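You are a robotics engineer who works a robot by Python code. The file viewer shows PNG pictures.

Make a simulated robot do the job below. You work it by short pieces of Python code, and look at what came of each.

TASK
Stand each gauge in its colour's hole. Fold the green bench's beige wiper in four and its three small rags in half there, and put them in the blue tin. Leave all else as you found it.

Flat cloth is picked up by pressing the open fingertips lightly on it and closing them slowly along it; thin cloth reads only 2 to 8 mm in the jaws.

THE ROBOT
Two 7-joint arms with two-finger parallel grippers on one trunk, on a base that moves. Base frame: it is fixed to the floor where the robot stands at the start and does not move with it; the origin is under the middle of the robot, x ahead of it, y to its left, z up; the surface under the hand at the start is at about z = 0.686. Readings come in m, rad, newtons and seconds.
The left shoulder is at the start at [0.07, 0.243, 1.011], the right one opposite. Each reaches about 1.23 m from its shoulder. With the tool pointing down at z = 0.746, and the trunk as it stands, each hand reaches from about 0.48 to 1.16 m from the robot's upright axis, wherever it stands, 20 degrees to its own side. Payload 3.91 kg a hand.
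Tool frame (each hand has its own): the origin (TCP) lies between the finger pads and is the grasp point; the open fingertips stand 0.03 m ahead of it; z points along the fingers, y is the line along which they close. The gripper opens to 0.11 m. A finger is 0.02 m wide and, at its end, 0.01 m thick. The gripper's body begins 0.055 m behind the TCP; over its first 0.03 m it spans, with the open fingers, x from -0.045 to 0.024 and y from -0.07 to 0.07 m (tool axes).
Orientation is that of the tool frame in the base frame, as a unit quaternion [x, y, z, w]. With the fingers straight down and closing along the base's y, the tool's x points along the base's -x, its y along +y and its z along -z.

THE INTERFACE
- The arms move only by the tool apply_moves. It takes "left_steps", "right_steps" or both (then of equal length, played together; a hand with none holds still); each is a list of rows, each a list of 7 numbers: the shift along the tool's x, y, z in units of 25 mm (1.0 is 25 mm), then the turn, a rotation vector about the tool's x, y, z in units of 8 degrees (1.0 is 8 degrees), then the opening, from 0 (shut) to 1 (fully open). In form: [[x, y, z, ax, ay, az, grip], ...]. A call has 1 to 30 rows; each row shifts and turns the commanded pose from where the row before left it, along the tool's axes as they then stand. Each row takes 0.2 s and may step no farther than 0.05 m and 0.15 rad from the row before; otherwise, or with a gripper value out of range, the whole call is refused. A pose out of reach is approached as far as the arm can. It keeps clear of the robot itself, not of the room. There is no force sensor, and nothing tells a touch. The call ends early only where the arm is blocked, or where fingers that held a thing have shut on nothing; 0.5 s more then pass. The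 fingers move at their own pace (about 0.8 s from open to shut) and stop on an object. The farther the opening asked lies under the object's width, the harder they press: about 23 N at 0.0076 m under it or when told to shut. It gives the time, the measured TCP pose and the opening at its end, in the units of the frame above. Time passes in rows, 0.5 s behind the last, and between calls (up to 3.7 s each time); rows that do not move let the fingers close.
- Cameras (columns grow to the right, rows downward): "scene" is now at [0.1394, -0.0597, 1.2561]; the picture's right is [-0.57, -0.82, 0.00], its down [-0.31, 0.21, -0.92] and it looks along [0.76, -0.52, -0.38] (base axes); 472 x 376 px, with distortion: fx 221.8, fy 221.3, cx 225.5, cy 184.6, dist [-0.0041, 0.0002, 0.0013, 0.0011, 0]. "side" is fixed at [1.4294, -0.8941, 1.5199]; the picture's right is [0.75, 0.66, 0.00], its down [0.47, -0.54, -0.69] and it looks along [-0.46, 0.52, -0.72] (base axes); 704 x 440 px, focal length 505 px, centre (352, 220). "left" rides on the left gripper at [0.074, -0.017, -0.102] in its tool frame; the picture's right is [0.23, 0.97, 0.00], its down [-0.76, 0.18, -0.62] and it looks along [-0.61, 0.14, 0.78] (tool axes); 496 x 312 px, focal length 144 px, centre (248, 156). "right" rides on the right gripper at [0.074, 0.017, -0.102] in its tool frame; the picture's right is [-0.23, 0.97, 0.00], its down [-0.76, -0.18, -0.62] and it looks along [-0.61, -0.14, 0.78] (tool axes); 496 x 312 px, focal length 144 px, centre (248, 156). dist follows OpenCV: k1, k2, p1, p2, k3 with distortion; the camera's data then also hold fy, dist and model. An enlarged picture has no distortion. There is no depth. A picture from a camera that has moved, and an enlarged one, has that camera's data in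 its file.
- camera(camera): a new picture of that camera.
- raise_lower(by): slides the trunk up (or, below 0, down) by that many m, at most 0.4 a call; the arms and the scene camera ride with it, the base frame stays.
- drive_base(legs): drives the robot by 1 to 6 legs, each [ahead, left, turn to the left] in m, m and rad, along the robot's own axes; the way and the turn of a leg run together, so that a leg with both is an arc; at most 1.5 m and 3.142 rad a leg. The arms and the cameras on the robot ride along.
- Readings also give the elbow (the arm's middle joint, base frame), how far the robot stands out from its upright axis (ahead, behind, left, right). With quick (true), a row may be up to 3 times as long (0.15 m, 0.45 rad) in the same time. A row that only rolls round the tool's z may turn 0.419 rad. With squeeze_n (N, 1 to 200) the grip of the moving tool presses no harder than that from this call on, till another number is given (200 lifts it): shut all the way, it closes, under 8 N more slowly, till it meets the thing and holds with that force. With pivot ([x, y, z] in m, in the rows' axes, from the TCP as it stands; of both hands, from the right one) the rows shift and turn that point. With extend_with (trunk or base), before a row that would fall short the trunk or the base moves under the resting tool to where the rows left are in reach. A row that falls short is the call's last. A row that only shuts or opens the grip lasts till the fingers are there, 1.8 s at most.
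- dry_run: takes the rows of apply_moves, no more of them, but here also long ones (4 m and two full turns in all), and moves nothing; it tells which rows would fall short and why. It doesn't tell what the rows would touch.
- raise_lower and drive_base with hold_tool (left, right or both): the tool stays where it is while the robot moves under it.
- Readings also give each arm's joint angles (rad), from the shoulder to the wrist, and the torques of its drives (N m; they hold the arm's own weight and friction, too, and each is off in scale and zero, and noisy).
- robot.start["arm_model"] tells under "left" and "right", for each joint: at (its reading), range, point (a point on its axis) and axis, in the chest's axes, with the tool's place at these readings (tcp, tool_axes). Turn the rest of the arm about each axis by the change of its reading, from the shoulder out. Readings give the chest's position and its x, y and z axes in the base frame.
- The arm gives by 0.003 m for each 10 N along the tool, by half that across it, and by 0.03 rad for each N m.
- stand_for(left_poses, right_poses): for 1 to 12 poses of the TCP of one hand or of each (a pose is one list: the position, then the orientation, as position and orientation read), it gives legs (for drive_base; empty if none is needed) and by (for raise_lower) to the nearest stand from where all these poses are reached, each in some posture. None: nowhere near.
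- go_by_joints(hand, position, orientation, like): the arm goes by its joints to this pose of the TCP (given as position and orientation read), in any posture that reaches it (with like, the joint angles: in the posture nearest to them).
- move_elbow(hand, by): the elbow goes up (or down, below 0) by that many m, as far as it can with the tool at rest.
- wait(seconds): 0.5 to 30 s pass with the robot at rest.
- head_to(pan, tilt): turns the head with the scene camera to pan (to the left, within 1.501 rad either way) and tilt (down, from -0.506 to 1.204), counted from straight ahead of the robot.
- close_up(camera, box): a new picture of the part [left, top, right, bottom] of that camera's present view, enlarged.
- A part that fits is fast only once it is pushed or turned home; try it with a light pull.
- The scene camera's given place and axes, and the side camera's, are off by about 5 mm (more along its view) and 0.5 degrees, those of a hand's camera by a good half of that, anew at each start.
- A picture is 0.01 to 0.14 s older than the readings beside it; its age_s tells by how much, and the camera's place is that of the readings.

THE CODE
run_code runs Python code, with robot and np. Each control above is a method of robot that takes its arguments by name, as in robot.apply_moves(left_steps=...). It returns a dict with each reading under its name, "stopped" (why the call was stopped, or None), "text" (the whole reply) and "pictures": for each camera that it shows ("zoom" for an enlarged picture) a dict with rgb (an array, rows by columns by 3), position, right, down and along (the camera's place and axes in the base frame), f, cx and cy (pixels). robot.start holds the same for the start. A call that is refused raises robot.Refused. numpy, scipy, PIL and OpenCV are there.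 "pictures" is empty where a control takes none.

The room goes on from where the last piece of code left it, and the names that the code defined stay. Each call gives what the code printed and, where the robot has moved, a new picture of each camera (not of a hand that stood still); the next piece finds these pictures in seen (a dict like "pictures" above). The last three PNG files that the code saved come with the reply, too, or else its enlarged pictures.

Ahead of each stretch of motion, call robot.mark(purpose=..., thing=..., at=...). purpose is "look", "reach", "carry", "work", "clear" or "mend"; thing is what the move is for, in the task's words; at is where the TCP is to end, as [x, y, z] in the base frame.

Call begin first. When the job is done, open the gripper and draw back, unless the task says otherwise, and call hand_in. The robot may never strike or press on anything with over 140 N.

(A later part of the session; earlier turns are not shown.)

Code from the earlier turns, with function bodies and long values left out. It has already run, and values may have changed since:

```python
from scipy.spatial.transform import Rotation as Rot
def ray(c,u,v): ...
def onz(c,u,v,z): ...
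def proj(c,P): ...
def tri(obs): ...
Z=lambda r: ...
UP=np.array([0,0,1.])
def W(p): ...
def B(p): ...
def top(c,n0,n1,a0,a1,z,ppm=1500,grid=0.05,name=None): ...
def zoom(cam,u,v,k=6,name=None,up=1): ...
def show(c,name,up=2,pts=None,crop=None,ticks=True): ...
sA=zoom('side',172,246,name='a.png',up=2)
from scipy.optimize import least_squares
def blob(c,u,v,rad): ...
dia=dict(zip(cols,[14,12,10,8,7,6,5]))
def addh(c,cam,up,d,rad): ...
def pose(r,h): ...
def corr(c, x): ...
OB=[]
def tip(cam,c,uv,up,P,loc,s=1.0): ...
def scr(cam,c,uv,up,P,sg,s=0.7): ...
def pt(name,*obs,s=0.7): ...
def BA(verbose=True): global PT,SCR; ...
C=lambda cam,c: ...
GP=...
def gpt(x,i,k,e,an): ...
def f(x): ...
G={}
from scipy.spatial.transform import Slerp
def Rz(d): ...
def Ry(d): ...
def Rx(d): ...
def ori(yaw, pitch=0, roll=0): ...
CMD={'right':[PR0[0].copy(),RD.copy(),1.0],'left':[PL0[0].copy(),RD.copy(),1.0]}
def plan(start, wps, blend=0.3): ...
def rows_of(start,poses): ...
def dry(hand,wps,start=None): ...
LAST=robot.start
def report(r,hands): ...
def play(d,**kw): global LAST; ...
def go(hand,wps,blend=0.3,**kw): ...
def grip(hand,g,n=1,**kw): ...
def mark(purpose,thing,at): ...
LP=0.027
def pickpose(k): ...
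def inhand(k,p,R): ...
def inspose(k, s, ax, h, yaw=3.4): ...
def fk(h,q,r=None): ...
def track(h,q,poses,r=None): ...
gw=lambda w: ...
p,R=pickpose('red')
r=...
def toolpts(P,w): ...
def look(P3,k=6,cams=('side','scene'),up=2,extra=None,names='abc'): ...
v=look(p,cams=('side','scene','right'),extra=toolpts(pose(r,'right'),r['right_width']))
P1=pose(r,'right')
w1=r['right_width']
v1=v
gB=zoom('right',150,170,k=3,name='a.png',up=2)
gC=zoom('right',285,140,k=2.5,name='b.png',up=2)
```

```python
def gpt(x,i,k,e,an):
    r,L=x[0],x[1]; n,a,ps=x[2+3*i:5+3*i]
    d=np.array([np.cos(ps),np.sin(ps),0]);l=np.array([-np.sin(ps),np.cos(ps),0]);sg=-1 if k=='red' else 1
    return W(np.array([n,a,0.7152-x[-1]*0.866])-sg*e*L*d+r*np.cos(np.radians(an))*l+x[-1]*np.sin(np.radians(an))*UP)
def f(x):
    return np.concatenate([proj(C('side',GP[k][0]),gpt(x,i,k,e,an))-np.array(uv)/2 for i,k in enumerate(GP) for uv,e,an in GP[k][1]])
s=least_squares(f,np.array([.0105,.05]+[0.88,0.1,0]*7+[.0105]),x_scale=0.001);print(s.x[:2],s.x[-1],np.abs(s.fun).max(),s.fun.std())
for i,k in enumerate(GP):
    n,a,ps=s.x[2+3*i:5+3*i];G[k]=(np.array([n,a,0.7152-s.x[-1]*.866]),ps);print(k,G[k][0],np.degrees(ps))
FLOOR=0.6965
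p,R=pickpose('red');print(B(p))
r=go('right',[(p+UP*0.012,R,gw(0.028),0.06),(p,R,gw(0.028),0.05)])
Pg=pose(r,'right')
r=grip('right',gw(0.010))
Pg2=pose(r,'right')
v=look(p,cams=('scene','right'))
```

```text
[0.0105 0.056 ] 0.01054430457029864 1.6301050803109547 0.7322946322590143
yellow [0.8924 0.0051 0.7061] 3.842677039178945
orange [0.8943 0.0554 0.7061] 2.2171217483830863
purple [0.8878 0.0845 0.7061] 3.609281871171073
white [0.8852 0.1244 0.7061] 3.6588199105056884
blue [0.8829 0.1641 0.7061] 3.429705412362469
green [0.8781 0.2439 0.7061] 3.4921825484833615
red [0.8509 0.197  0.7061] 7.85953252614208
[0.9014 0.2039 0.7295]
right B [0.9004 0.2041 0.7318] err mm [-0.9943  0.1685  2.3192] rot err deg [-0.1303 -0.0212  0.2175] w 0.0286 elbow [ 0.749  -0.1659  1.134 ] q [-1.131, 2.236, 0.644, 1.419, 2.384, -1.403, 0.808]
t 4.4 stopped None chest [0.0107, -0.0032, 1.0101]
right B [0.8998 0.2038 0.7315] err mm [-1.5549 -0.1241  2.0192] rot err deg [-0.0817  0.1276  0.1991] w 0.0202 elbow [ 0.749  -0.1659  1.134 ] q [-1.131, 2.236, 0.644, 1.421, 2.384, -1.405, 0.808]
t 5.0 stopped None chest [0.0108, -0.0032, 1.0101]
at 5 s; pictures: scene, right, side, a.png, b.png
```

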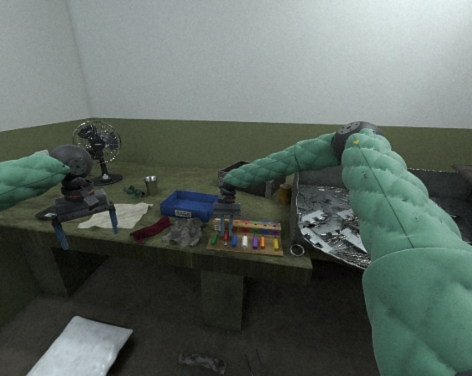

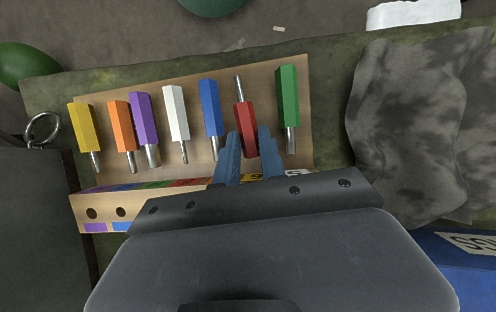

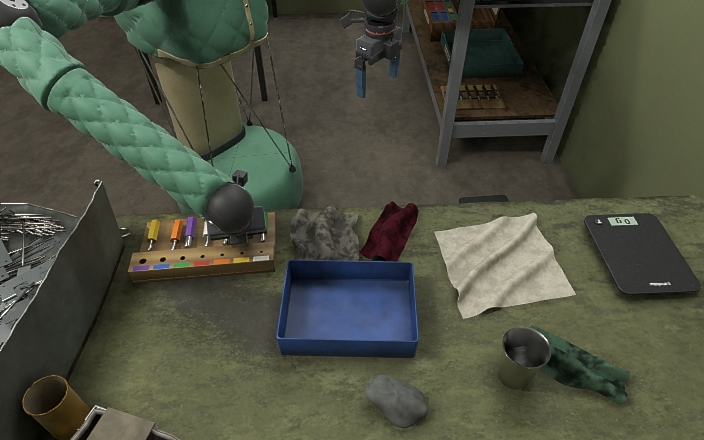

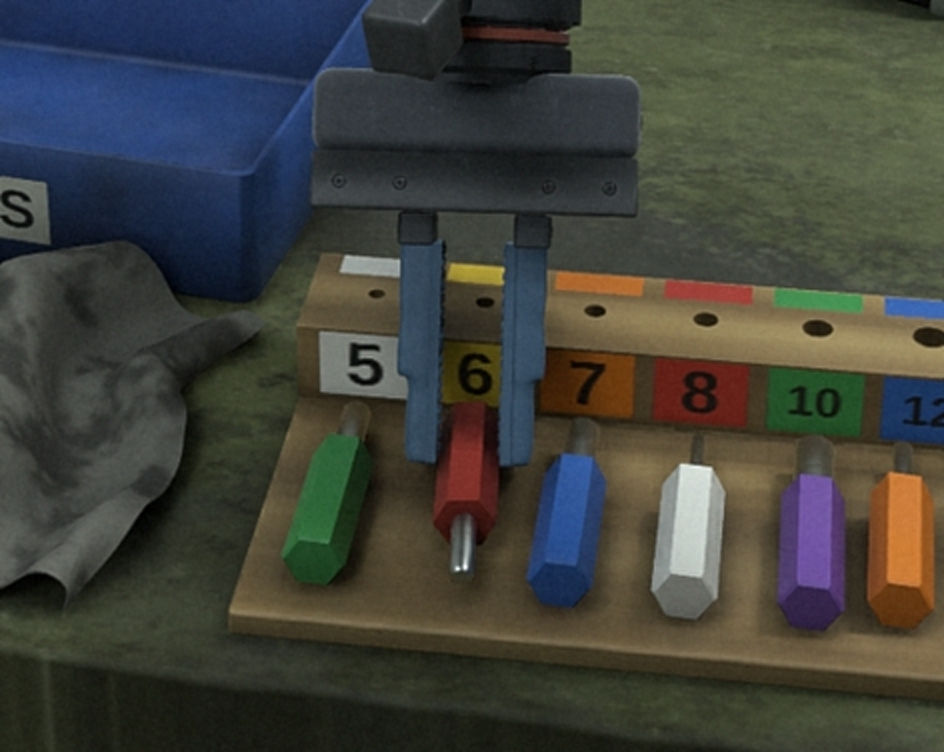

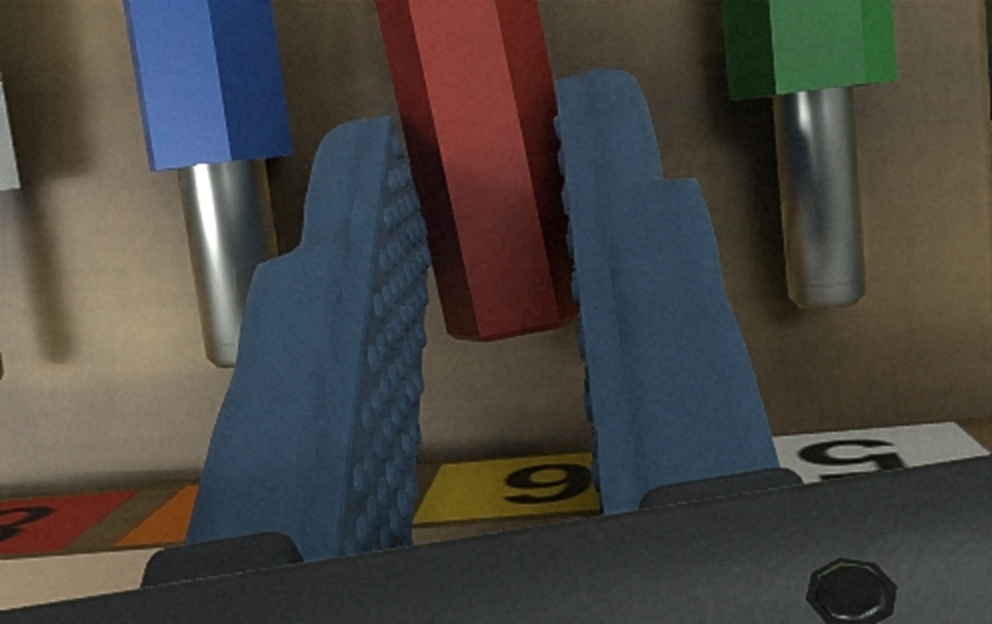

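```python
k='red';s_,ax_=inhand(k,*Pg2);print(s_,ax_)
q,Q=inspose(k,s_,ax_,0.004)
mark('carry','red gauge',inspose(k,s_,ax_,-LP)[0])
p,R,g=CMD['right']
wps=[(p+UP*0.025,R,g,0.08),(W([0.915,0.17,0.82]),ori(5.5,18),g,0.2),(q+UP*0.025,Q,g,0.2),(q,Q,g,0.06)]
ps=plan(CMD['right'],wps,0.4)
print(np.array([B(a+b@(s_+ax_*LP)) for a,b,c in ps]))
r=play({'right':ps})
def gaugepts(P,s,ax,k):
    p,R=P;y=np.array([0,1,0.]);x=np.cross(y,ax);pts=[]
    for an in range(0,360,60):
        o=np.cos(np.radians(an))*y+np.sin(np.radians(an))*x
        pts+= [s+o*0.0105,s+ax*LP+o*(dia[k]/2000-0.001)]
    return p+np.array(pts)@R.T
v=look(PT['h_'+k]+UP*0.018,cams=('side','scene','right'),extra=np.vstack([gaugepts(pose(r,'right'),s_,ax_,k),PT['h_'+k]]))
```

```text
[0.03   0.     0.0468] [0.8648 0.     0.5021]
[[0.826  0.1933 0.7183]
 [0.8283 0.1915 0.727 ]
 [0.8334 0.1881 0.7296]
 [0.8402 0.1842 0.7307]
 [0.848  0.1804 0.7324]
 [0.8566 0.1767 0.735 ]
 [0.866  0.173  0.7383]
 [0.876  0.1693 0.7423]
 [0.887  0.1646 0.7444]
 [0.8987 0.1589 0.7443]
 [0.911  0.1529 0.7443]
 [0.9233 0.1468 0.7453]
 [0.9357 0.1406 0.7475]
 [0.9477 0.1345 0.7505]
 [0.9555 0.1305 0.749 ]
 [0.958  0.1291 0.741 ]
 [0.958  0.1291 0.7294]]
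right B [0.9314 0.1279 0.8074] err mm [-1.1858  0.2163  1.5184] rot err deg [-0.2221 -0.0795  0.2425] w 0.0202 elbow [ 0.7002 -0.2855  1.207 ] q [-0.695, 2.112, 0.234, 2.079, 0.513, -1.18, 2.114]
t 8.8 stopped None chest [0.01, -0.0034, 1.0101]
at 9 s; pictures: scene, right, side, a.png, b.png, c.png
```

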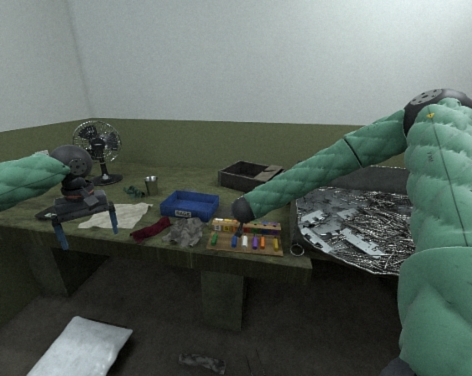

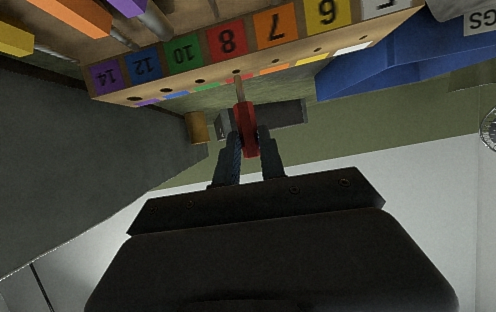

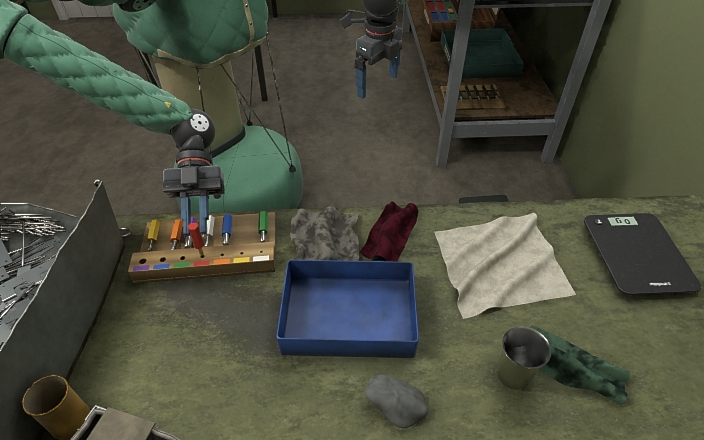

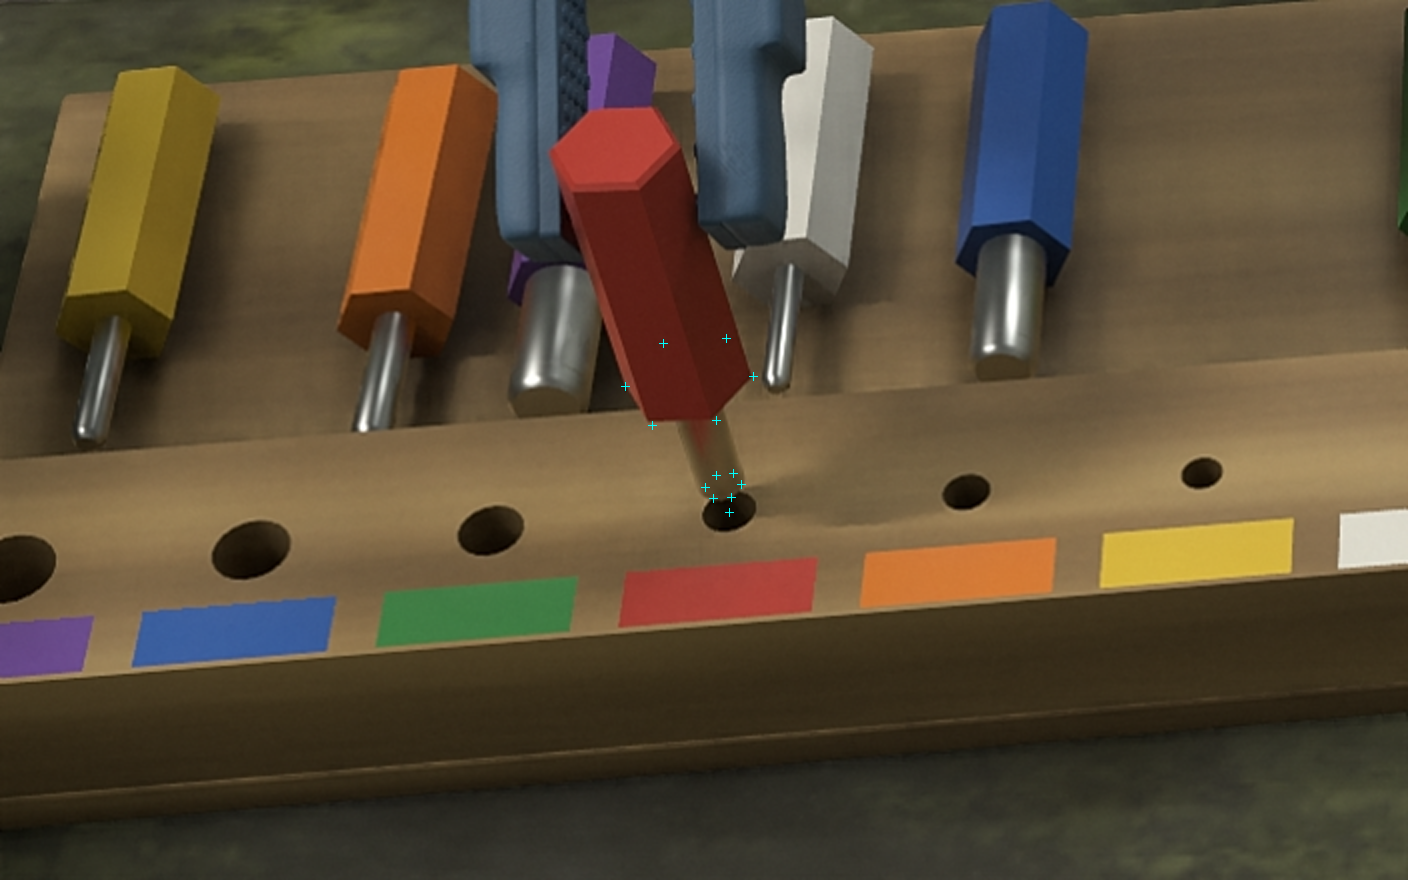

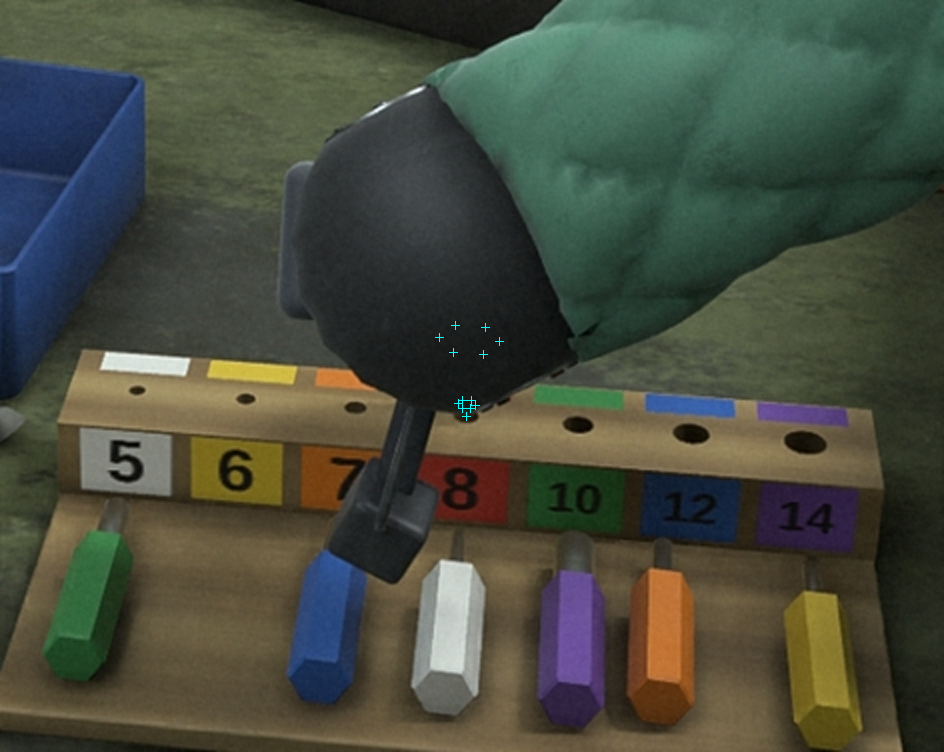

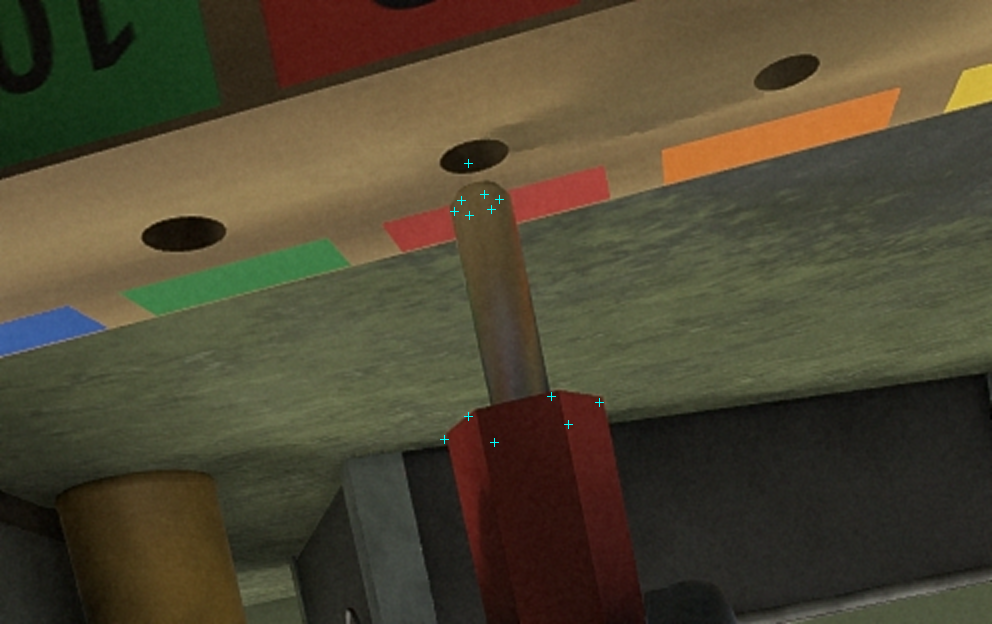

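```python
def localcam(cam,c,holes,rad=22):
    cc=C(cam,c);uv=[];P=[]
    for k in holes:
        u=proj(cc,PT['h_'+k]) if not isinstance(holes,dict) else np.array(holes[k])/2
        rr=rad if cam!='scene' else 13
        uv.append(blob(c,u[0],u[1],rr)[0]);P.append(PT['h_'+k])
    uv=np.array(uv);P=np.array(P)
    s=least_squares(lambda x:np.r_[(proj(corr(cc,x),P)-uv).ravel()/0.3,x[:3]/0.0015,x[3:]/0.003],np.zeros(6),x_scale=0.001)
    print(cam,'shift px',(uv-proj(cc,P)).mean(0),'res',np.abs(proj(corr(cc,s.x),P)-uv).max().round(2))
    return corr(cc,s.x)
def hexpt(x,k,lev,an,rad=0.0105):
    # x: tip offset from the hole (n,a,z), tilts about n and a, spin ; lev = height above tip
    Rg=Rot.from_rotvec([x[3],x[4],0]).as_matrix()
    t=np.radians(an)+x[5]
    return PT['h_'+k]+W(x[:3]+Rg@np.array([rad*np.cos(t),rad*np.sin(t),lev]))
def fitg(k,obs,lines=(),x0=None,prior=None):
    # obs: (cam,(u,v) at 2x,'b' or 't',angle from +n toward +a); lines: (cam,(u,v)) on the pin's outline
    def f(x):
        res=[(proj(c,hexpt(x,k,LP if e=='b' else LP+0.056,an))-np.array(uv)/2)/0.6 for c,uv,e,an in obs]
        for c,uv in lines:
            o,d=ray(c,uv[0]/2,uv[1]/2);a0=hexpt(x,k,0,0,0);ax=hexpt(x,k,1,0,0)-a0;nn=np.cross(d,ax);nn/=np.linalg.norm(nn)
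            res.append([(abs((o-a0)@nn)-dia[k]/2000)*c['f']/np.linalg.norm(o-a0)/0.8])
        res.append(x[3:5]/0.03)
        return np.concatenate(res)
    s=least_squares(f,np.array([0,0,.005,0,0,0.06]) if x0 is None else x0,x_scale=0.001)
    sd=np.sqrt(np.diag(np.linalg.inv(s.jac.T@s.jac)))
    print('tip mm',s.x[:3]*1000,'+-',sd[:3]*1000,'tilt,spin deg',np.degrees(s.x[3:]),'+-',np.degrees(sd[3:]),'maxres',np.abs(s.fun).max().round(2))
    return s.x
cs=localcam('side',v['side'],['blue','green','orange','yellow'],26)
cr=localcam('right',v['right'],dict(red=(474,156),green=(184,234),orange=(786,72)),24)
x=fitg('red',[(cs,(647,420),'b',-30),(cs,(711,419),'b',30),(cs,(749,376),'b',90),(cs,(551,153),'t',-90),(cs,(572,191),'t',-30),(cs,(638,190),'t',30),(cs,(681,146),'t',90),
 (cr,(447,433),'b',-90),(cr,(476,409),'b',-150),(cr,(560,390),'b',150),(cr,(605,398),'b',90)],[(cr,(452,215)),(cr,(491,402)),(cr,(513,203)),(cr,(549,392))])
tp=[hexpt(x,'red',l,an,rd) for an in range(30,390,60) for l,rd in[(0,.003),(LP,.0105),(LP+.056,.0105)]]
show(v['side'],'a.png',3,proj(cs,np.array(tp)),crop=(240,30,440,290));show(v['right'],'b.png',3,proj(cr,np.array(tp)),crop=(170,50,350,312))
```

```text
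side shift px [-0.0094 -0.2002] res 0.12
right shift px [ 2.7832 -3.4081] res 0.05
tip mm [-1.6302 -0.3342  5.7489] +- [0.2389 0.085  0.0641] tilt,spin deg [-0.4163  0.1177 -0.0745] +- [0.1064 0.2032 0.4076] maxres 2.36
at 9 s; pictures: a.png, b.png
```

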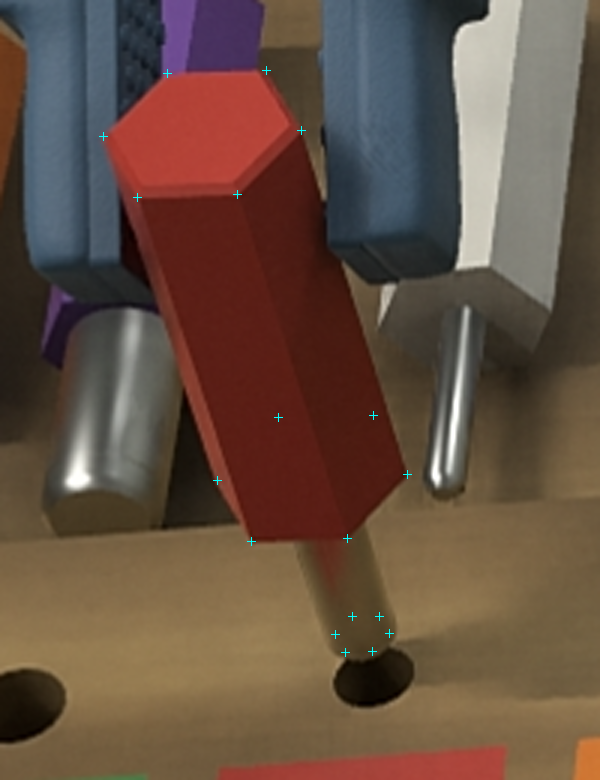

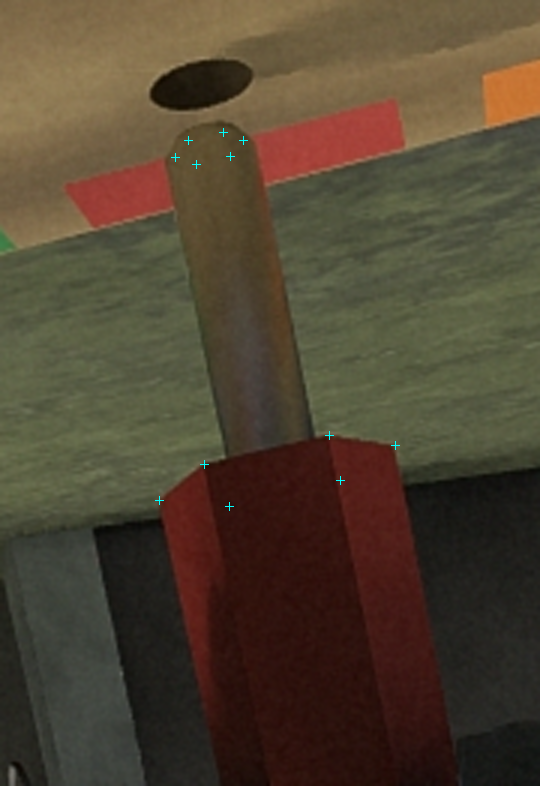

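```python
LP=0.028
def rd():
    return robot.camera(camera='side')
print(rd()['text'][:600])
def insert(k,x,lp_used=None,first=0.005):
    # x: fitted tip offset and tilt
    p,R,g=CMD['right'];pm,Rm=pose(LAST,'right')
    tipw=PT['h_'+k]+W(x[:3]);tl=Rm.T@(tipw-pm)
    dR=Rot.from_rotvec(W([-x[3],-x[4],0])).as_matrix()
    R2=dR@R;tc=p+R@tl-W([x[0],x[1],0]);p2=tc-R2@tl
    h=x[2]
    def off(r):
        a,b=pose(r,'right');return B(a+b@tl-PT['h_'+k])
    r=play({'right':[(p2-UP*h*0.4,R2,g),(p2-UP*(h-0.0005),R2,g),(p2-UP*(h+first*.4),R2,g),(p2-UP*(h+first),R2,g)]})
    o=off(r);print('tip now',o*1000,r['right_joint torques'])
    return o,off
print(LAST['right_joint torques'])
x[2]-=0.001
o,off=insert('red',x)
v=look(PT['h_red']+UP*0.018,cams=('side','right'))
```

```text
taken
[33.97, 23.06, 14.14, -2.69, -0.89, -0.57, -0.04]
right B [0.9329 0.1277 0.7977] err mm [-1.1689  0.2569  1.6289] rot err deg [ 0.04   -0.2138  0.2807] w 0.0202 elbow [ 0.703  -0.2841  1.2   ] q [-0.719, 2.105, 0.243, 2.072, 0.489, -1.178, 2.135]
t 9.8 stopped None chest [0.0097, -0.0034, 1.0101]
tip now [ 0.1932  0.4115 -4.8249] [33.82, 23.0, 14.06, -2.91, -1.03, -0.7, 0.01]
at 10 s; pictures: scene, right, side, a.png, b.png
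```

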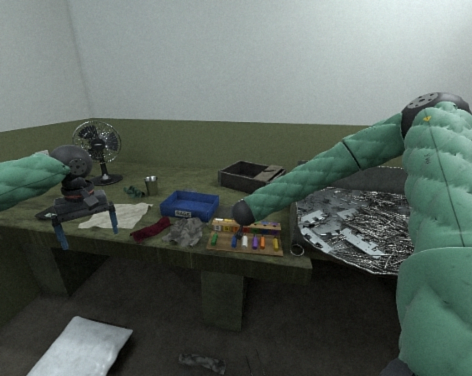

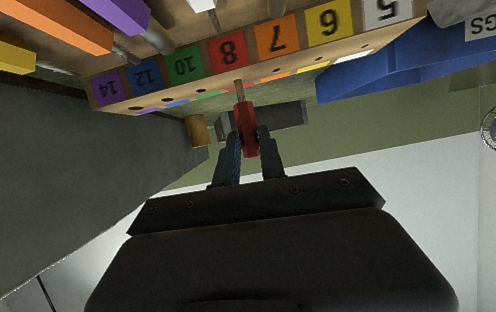

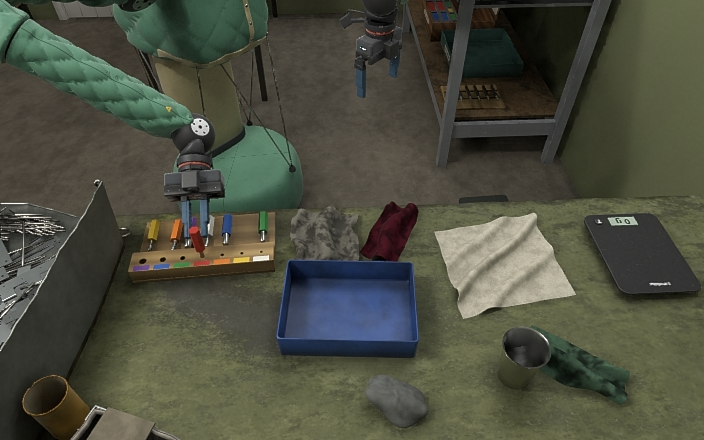

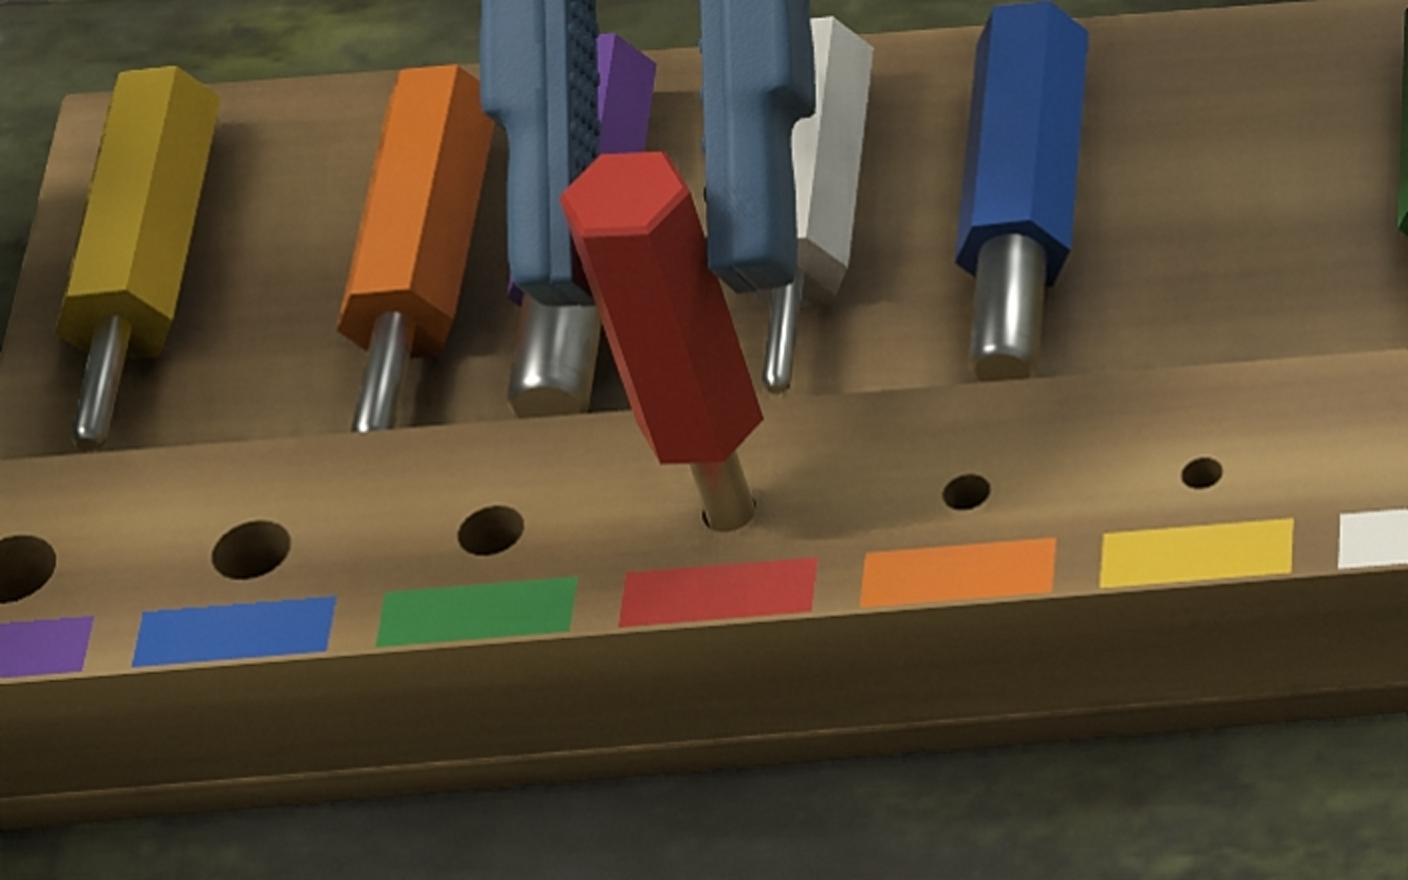

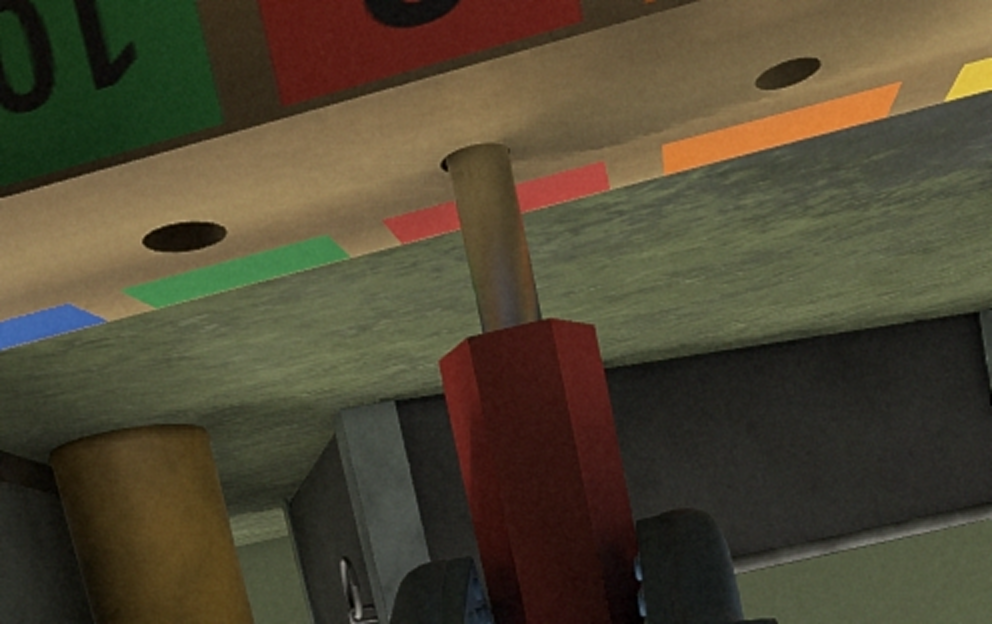

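```python
def seat(o,off,depth=0.0275):
    p,R,g=CMD['right'];d=depth+o[2];lat=W([-o[0],-o[1],0])*0.7
    r=go('right',[(p+lat-UP*d*0.6,R,g,0.04),(p+lat-UP*d,R,g,0.025)])
    o=off(r);print('tip now',o*1000,r['right_joint torques']);return o
o=seat(o,off)
v=look(PT['h_red']+UP*0.018,cams=('side','right'))
```

```text
right B [0.9327 0.127  0.7752] err mm [-1.3041 -0.167   1.8039] rot err deg [ 0.04   -0.2138  0.2807] w 0.0202 elbow [ 0.7099 -0.274   1.193 ] q [-0.77, 2.114, 0.248, 2.061, 0.456, -1.178, 2.176]
t 11.0 stopped None chest [0.0098, -0.0034, 1.0111]
tip now [ -0.0773  -0.3004 -27.3249] [34.15, 21.15, 13.92, -2.09, -1.07, -0.69, -0.05]
at 11 s; pictures: scene, right, side, a.png, b.png
```

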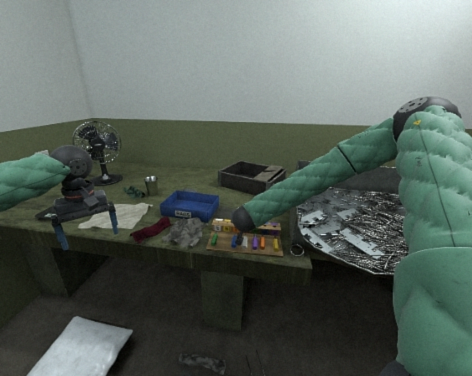

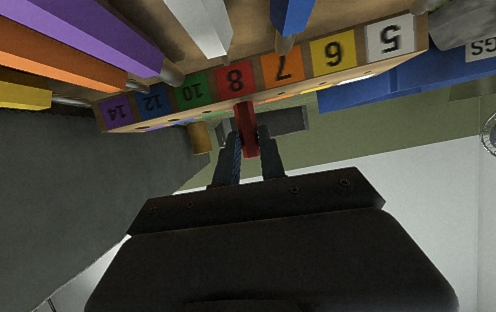

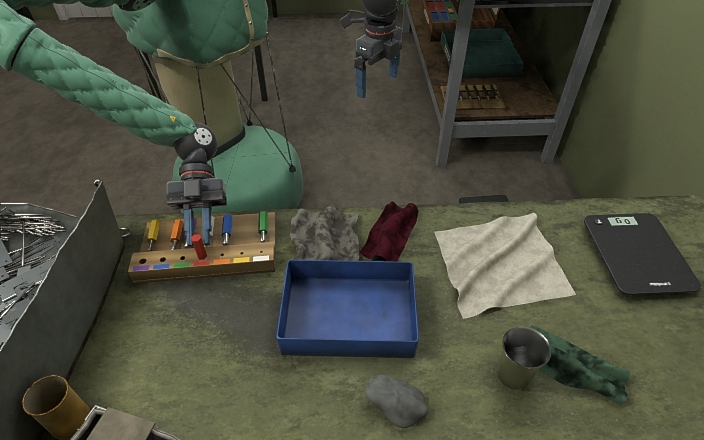

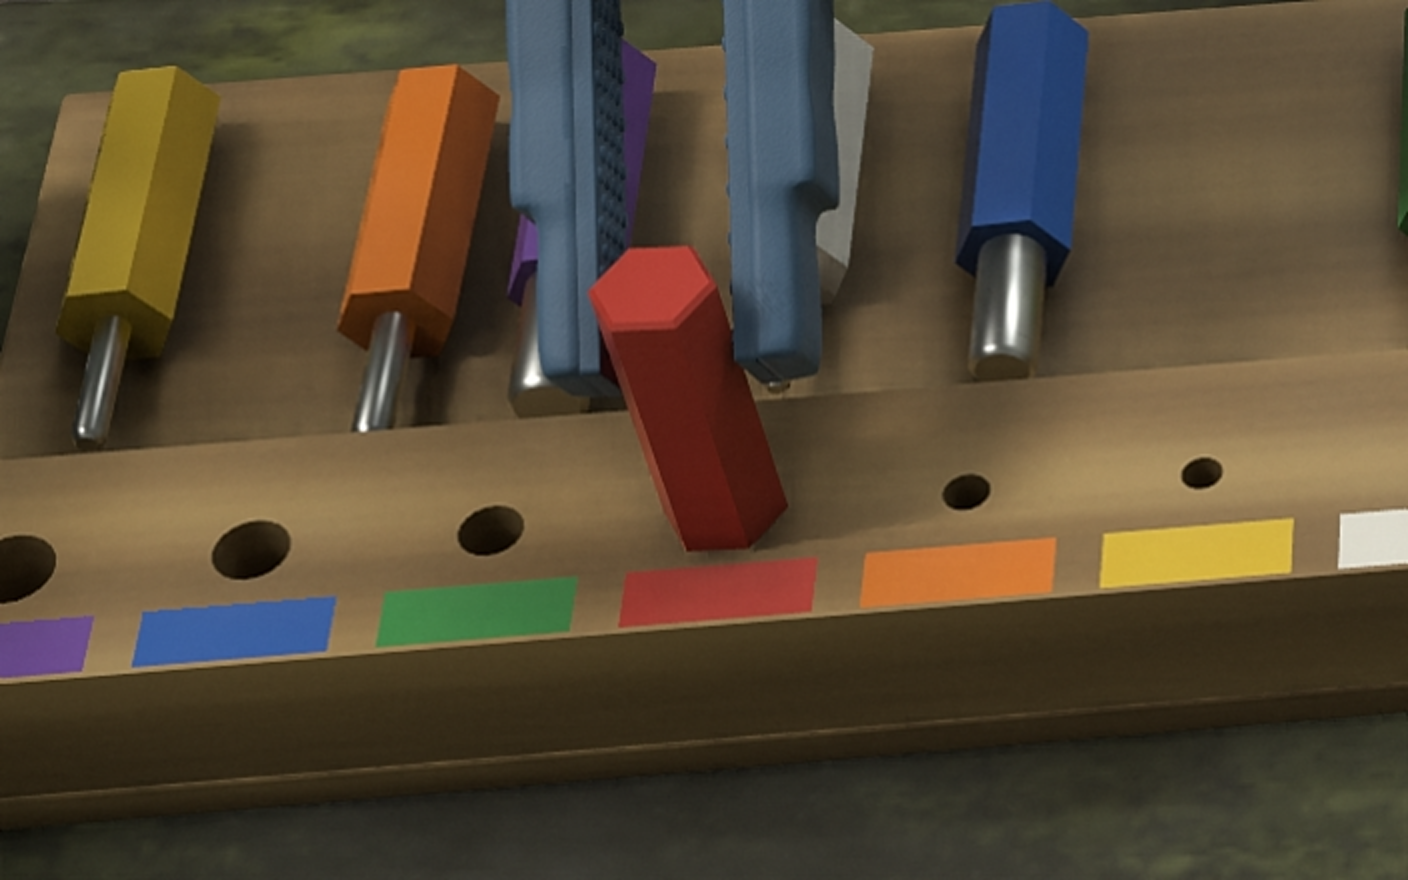

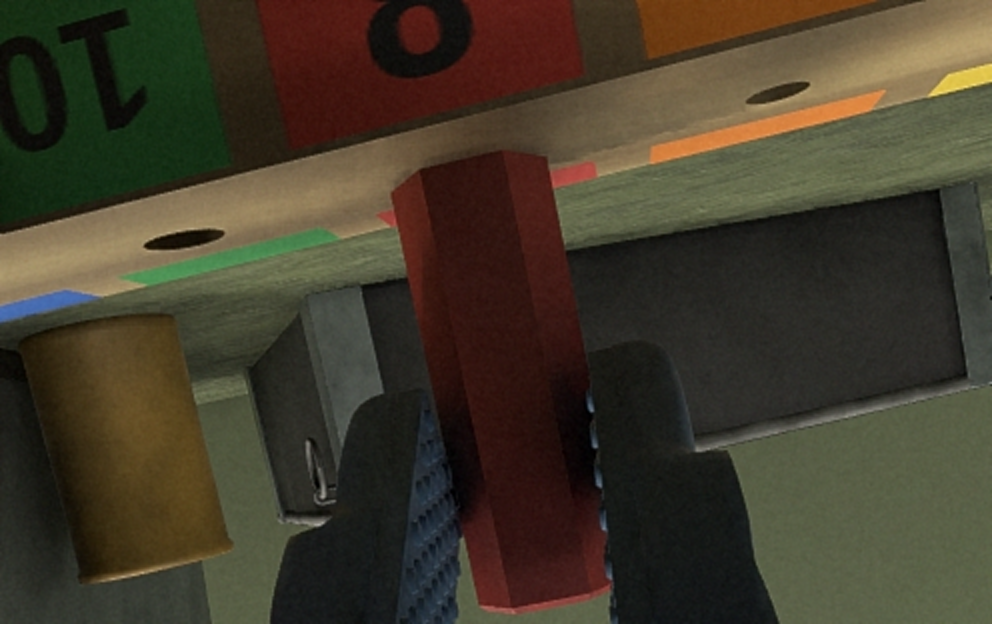

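```python
p,R,g=CMD['right']
mark('clear','red gauge',p+W([-0.04,0,0.008]))
ps=[(p,R,gw(0.028))]
r=play({'right':ps})
pg,Rg=pickpose('green');pg=pg+W([0.001,0,-0.0013])
r=go('right',[(p+W([-0.04,0,0.008]),R,gw(0.028),0.12)])
mark('reach','green gauge',pg)
r=go('right',[(W([0.83,0.20,0.765]),ori(3.5,70),gw(0.029),0.2),(pg+W([-0.015,-0.001,0.025]),Rg,gw(0.029),0.15),(pg,Rg,gw(0.029),0.05)],blend=0.4)
v=look(W(G['green'][0]-[0.03,0,0]),cams=('side','right'),extra=toolpts(pose(r,'right'),r['right_width']))
```

```text
right B [0.932 0.127 0.775] err mm [-1.9417 -0.1074  1.6039] rot err deg [ 0.0229 -0.0018 -0.0909] w 0.0283 elbow [ 0.7099 -0.274   1.193 ] q [-0.771, 2.114, 0.25, 2.061, 0.463, -1.18, 2.176]
t 11.6 stopped None chest [0.0096, -0.0032, 1.0111]
right B [0.8925 0.1274 0.7837] err mm [-1.4814  0.2633  2.3039] rot err deg [0.0613 0.0152 0.055 ] w 0.0283 elbow [ 0.7065 -0.2804  1.196 ] q [-0.745, 2.107, 0.251, 2.147, 0.466, -1.253, 2.189]
t 12.5 stopped None chest [0.0094, -0.0031, 1.0111]
right B [0.8123 0.2394 0.7167] err mm [-1.4275 -0.4987  1.5354] rot err deg [ 0.0291 -0.1813  0.2076] w 0.0283 elbow [ 0.7432 -0.0754  1.157 ] q [-1.133, 2.423, 0.443, 2.115, 0.354, -1.646, 2.517]
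t 14.4 stopped None chest [0.0106, -0.0021, 1.0093]
at 14 s; pictures: scene, right, side, a.png, b.png
```

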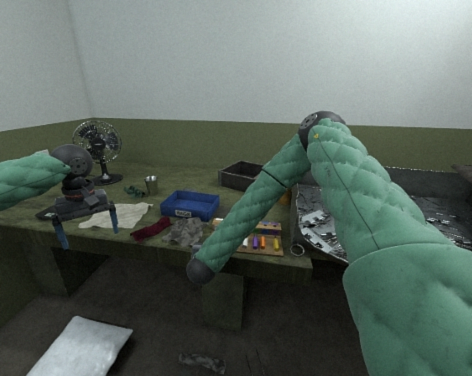

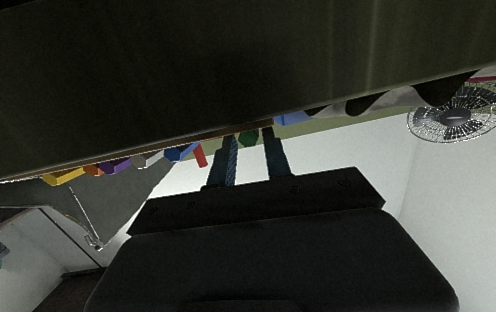

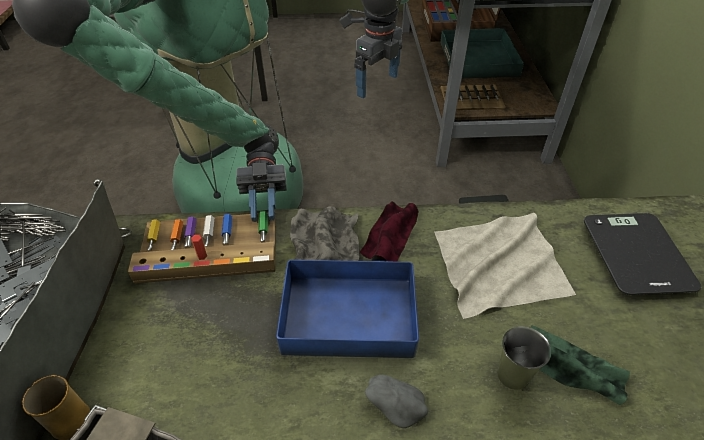

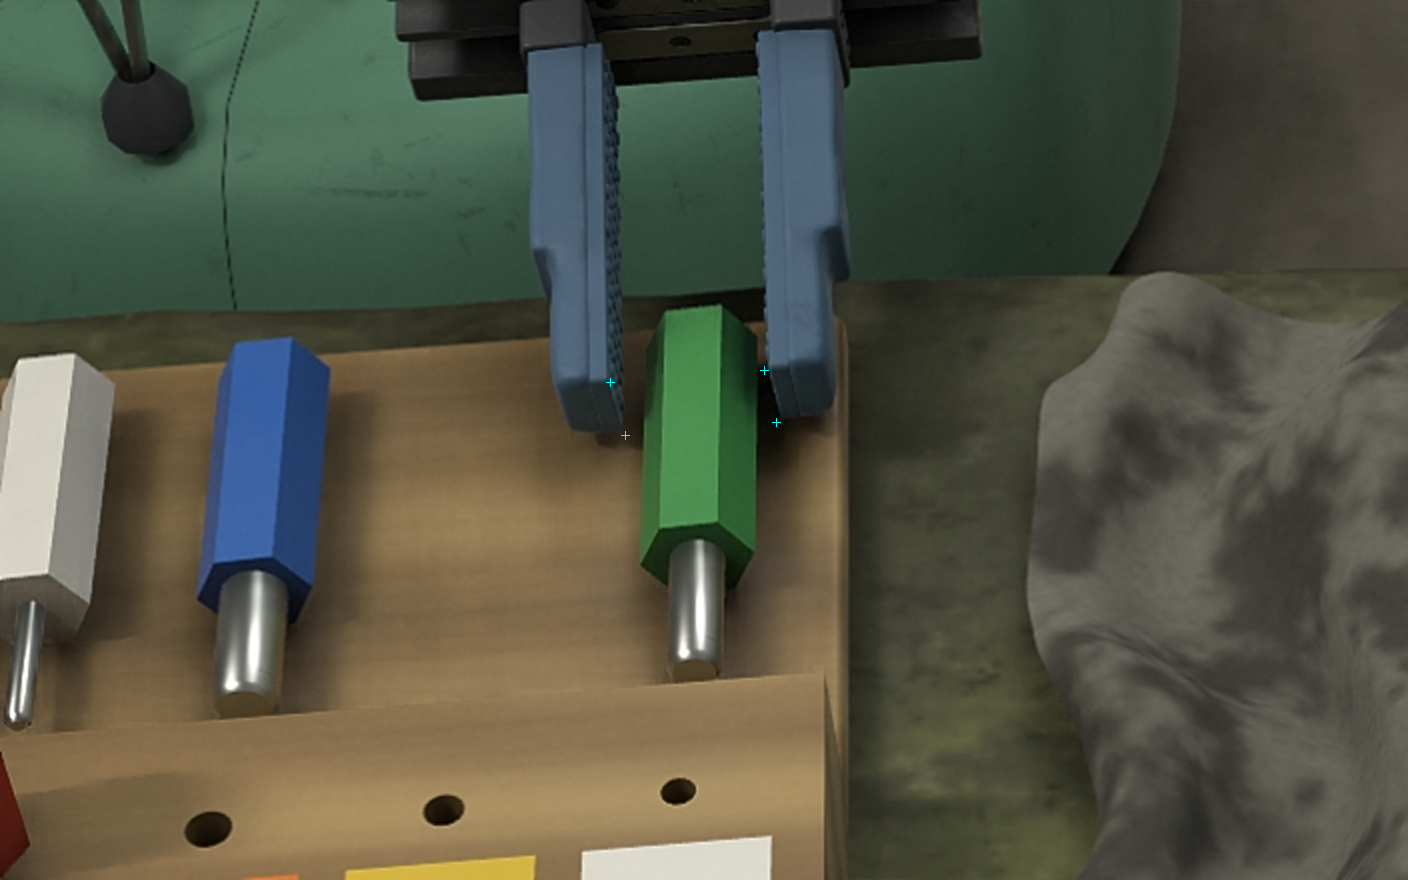

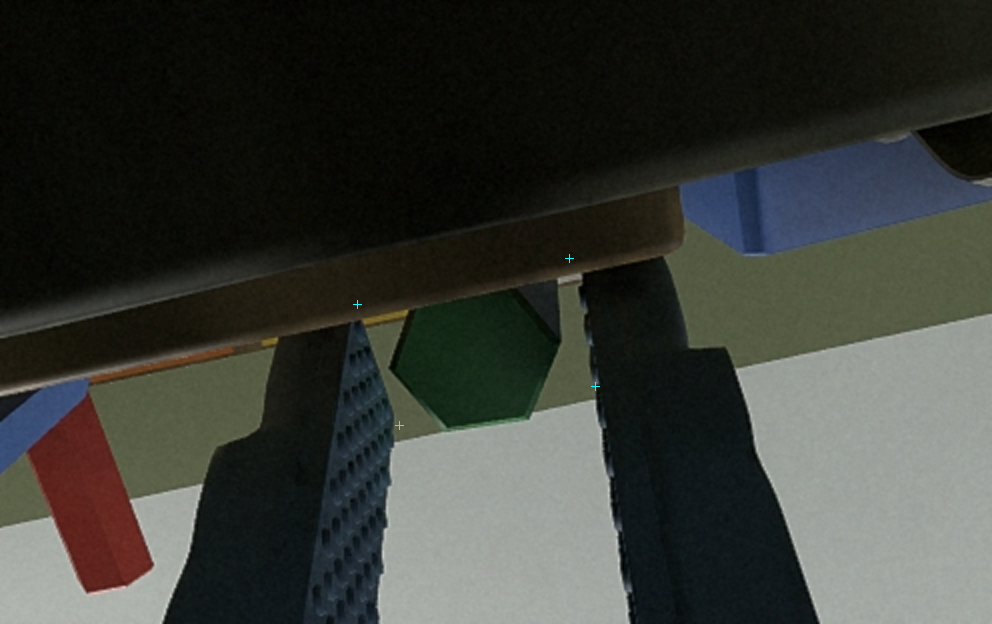

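```python
LAGC=W([0.0012,0,-0.0015])
def tipway(start,tl,wps,sub=4):
    out=[];t0=start[0]+start[1]@tl;R0=start[1]
    for t,R,g,vm in wps:
        sl=Slerp([0,1],Rot.from_matrix([R0,R]));an=Rot.from_matrix(R0.T@R).magnitude()
        m=max(1,int(an/0.3))
        for j in range(1,m+1):
            Q=sl(j/m).as_matrix();out.append((t0+(t-t0)*j/m-Q@tl,Q,g,vm,0.68))
        t0,R0=t,R
    return out
def carry(k,yaw=3.4,nmid=0.908):
    global s_,ax_
    r=grip('right',gw(0.012));Pg=pose(r,'right')
    s_,ax_=inhand(k,*Pg);tl=s_+ax_*LP
    q,Q=inspose(k,s_,ax_,0.004,yaw)
    mark('carry',k+' gauge',inspose(k,s_,ax_,-LP,yaw)[0])
    p,R,g=CMD['right'];t0=p+R@tl;h=B(PT['h_'+k])
    wps=[(t0+W([-0.003,0,0.026]),R,g,0.1),(W([nmid,h[1]-0.002,0.75]),ori(yaw,3),g,0.2),(PT['h_'+k]+UP*0.02+LAGC,Q,g,0.12),(PT['h_'+k]+UP*0.004+LAGC,Q,g,0.05)]
    r=go('right',tipway(CMD['right'],tl,wps),blend=0.35)
    P=pose(r,'right');print('pred tip mm',B(P[0]+P[1]@tl-PT['h_'+k])*1000, 'pred axis',B(P[1]@ax_))
    return look(PT['h_'+k]+UP*0.022,cams=('side','scene'),extra=np.vstack([gaugepts(P,s_,ax_,k),PT['h_'+k]]))
v=carry('green')
```

```text
right B [0.8123 0.2391 0.7171] err mm [-1.4225 -0.7815  1.9354] rot err deg [-0.009  -0.0988  0.1824] w 0.0203 elbow [ 0.7432 -0.0754  1.157 ] q [-1.133, 2.421, 0.443, 2.117, 0.354, -1.644, 2.517]
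t 15.2 stopped None chest [0.0104, -0.002, 1.0093]
right B [0.9714 0.0899 0.8239] err mm [-1.1332  0.0268  2.1049] rot err deg [-0.2108 -0.3436  0.207 ] w 0.0203 elbow [ 0.7129 -0.2839  1.174 ] q [-0.815, 2.068, 0.487, 1.497, 2.15, -1.382, 0.857]
t 18.9 stopped None chest [0.0101, -0.004, 1.0099]
pred tip mm [ 0.6335 -0.3578  4.5437] pred axis [ 0.006  -0.0037 -1.    ]
at 19 s; pictures: scene, right, side, a.png, b.png
```

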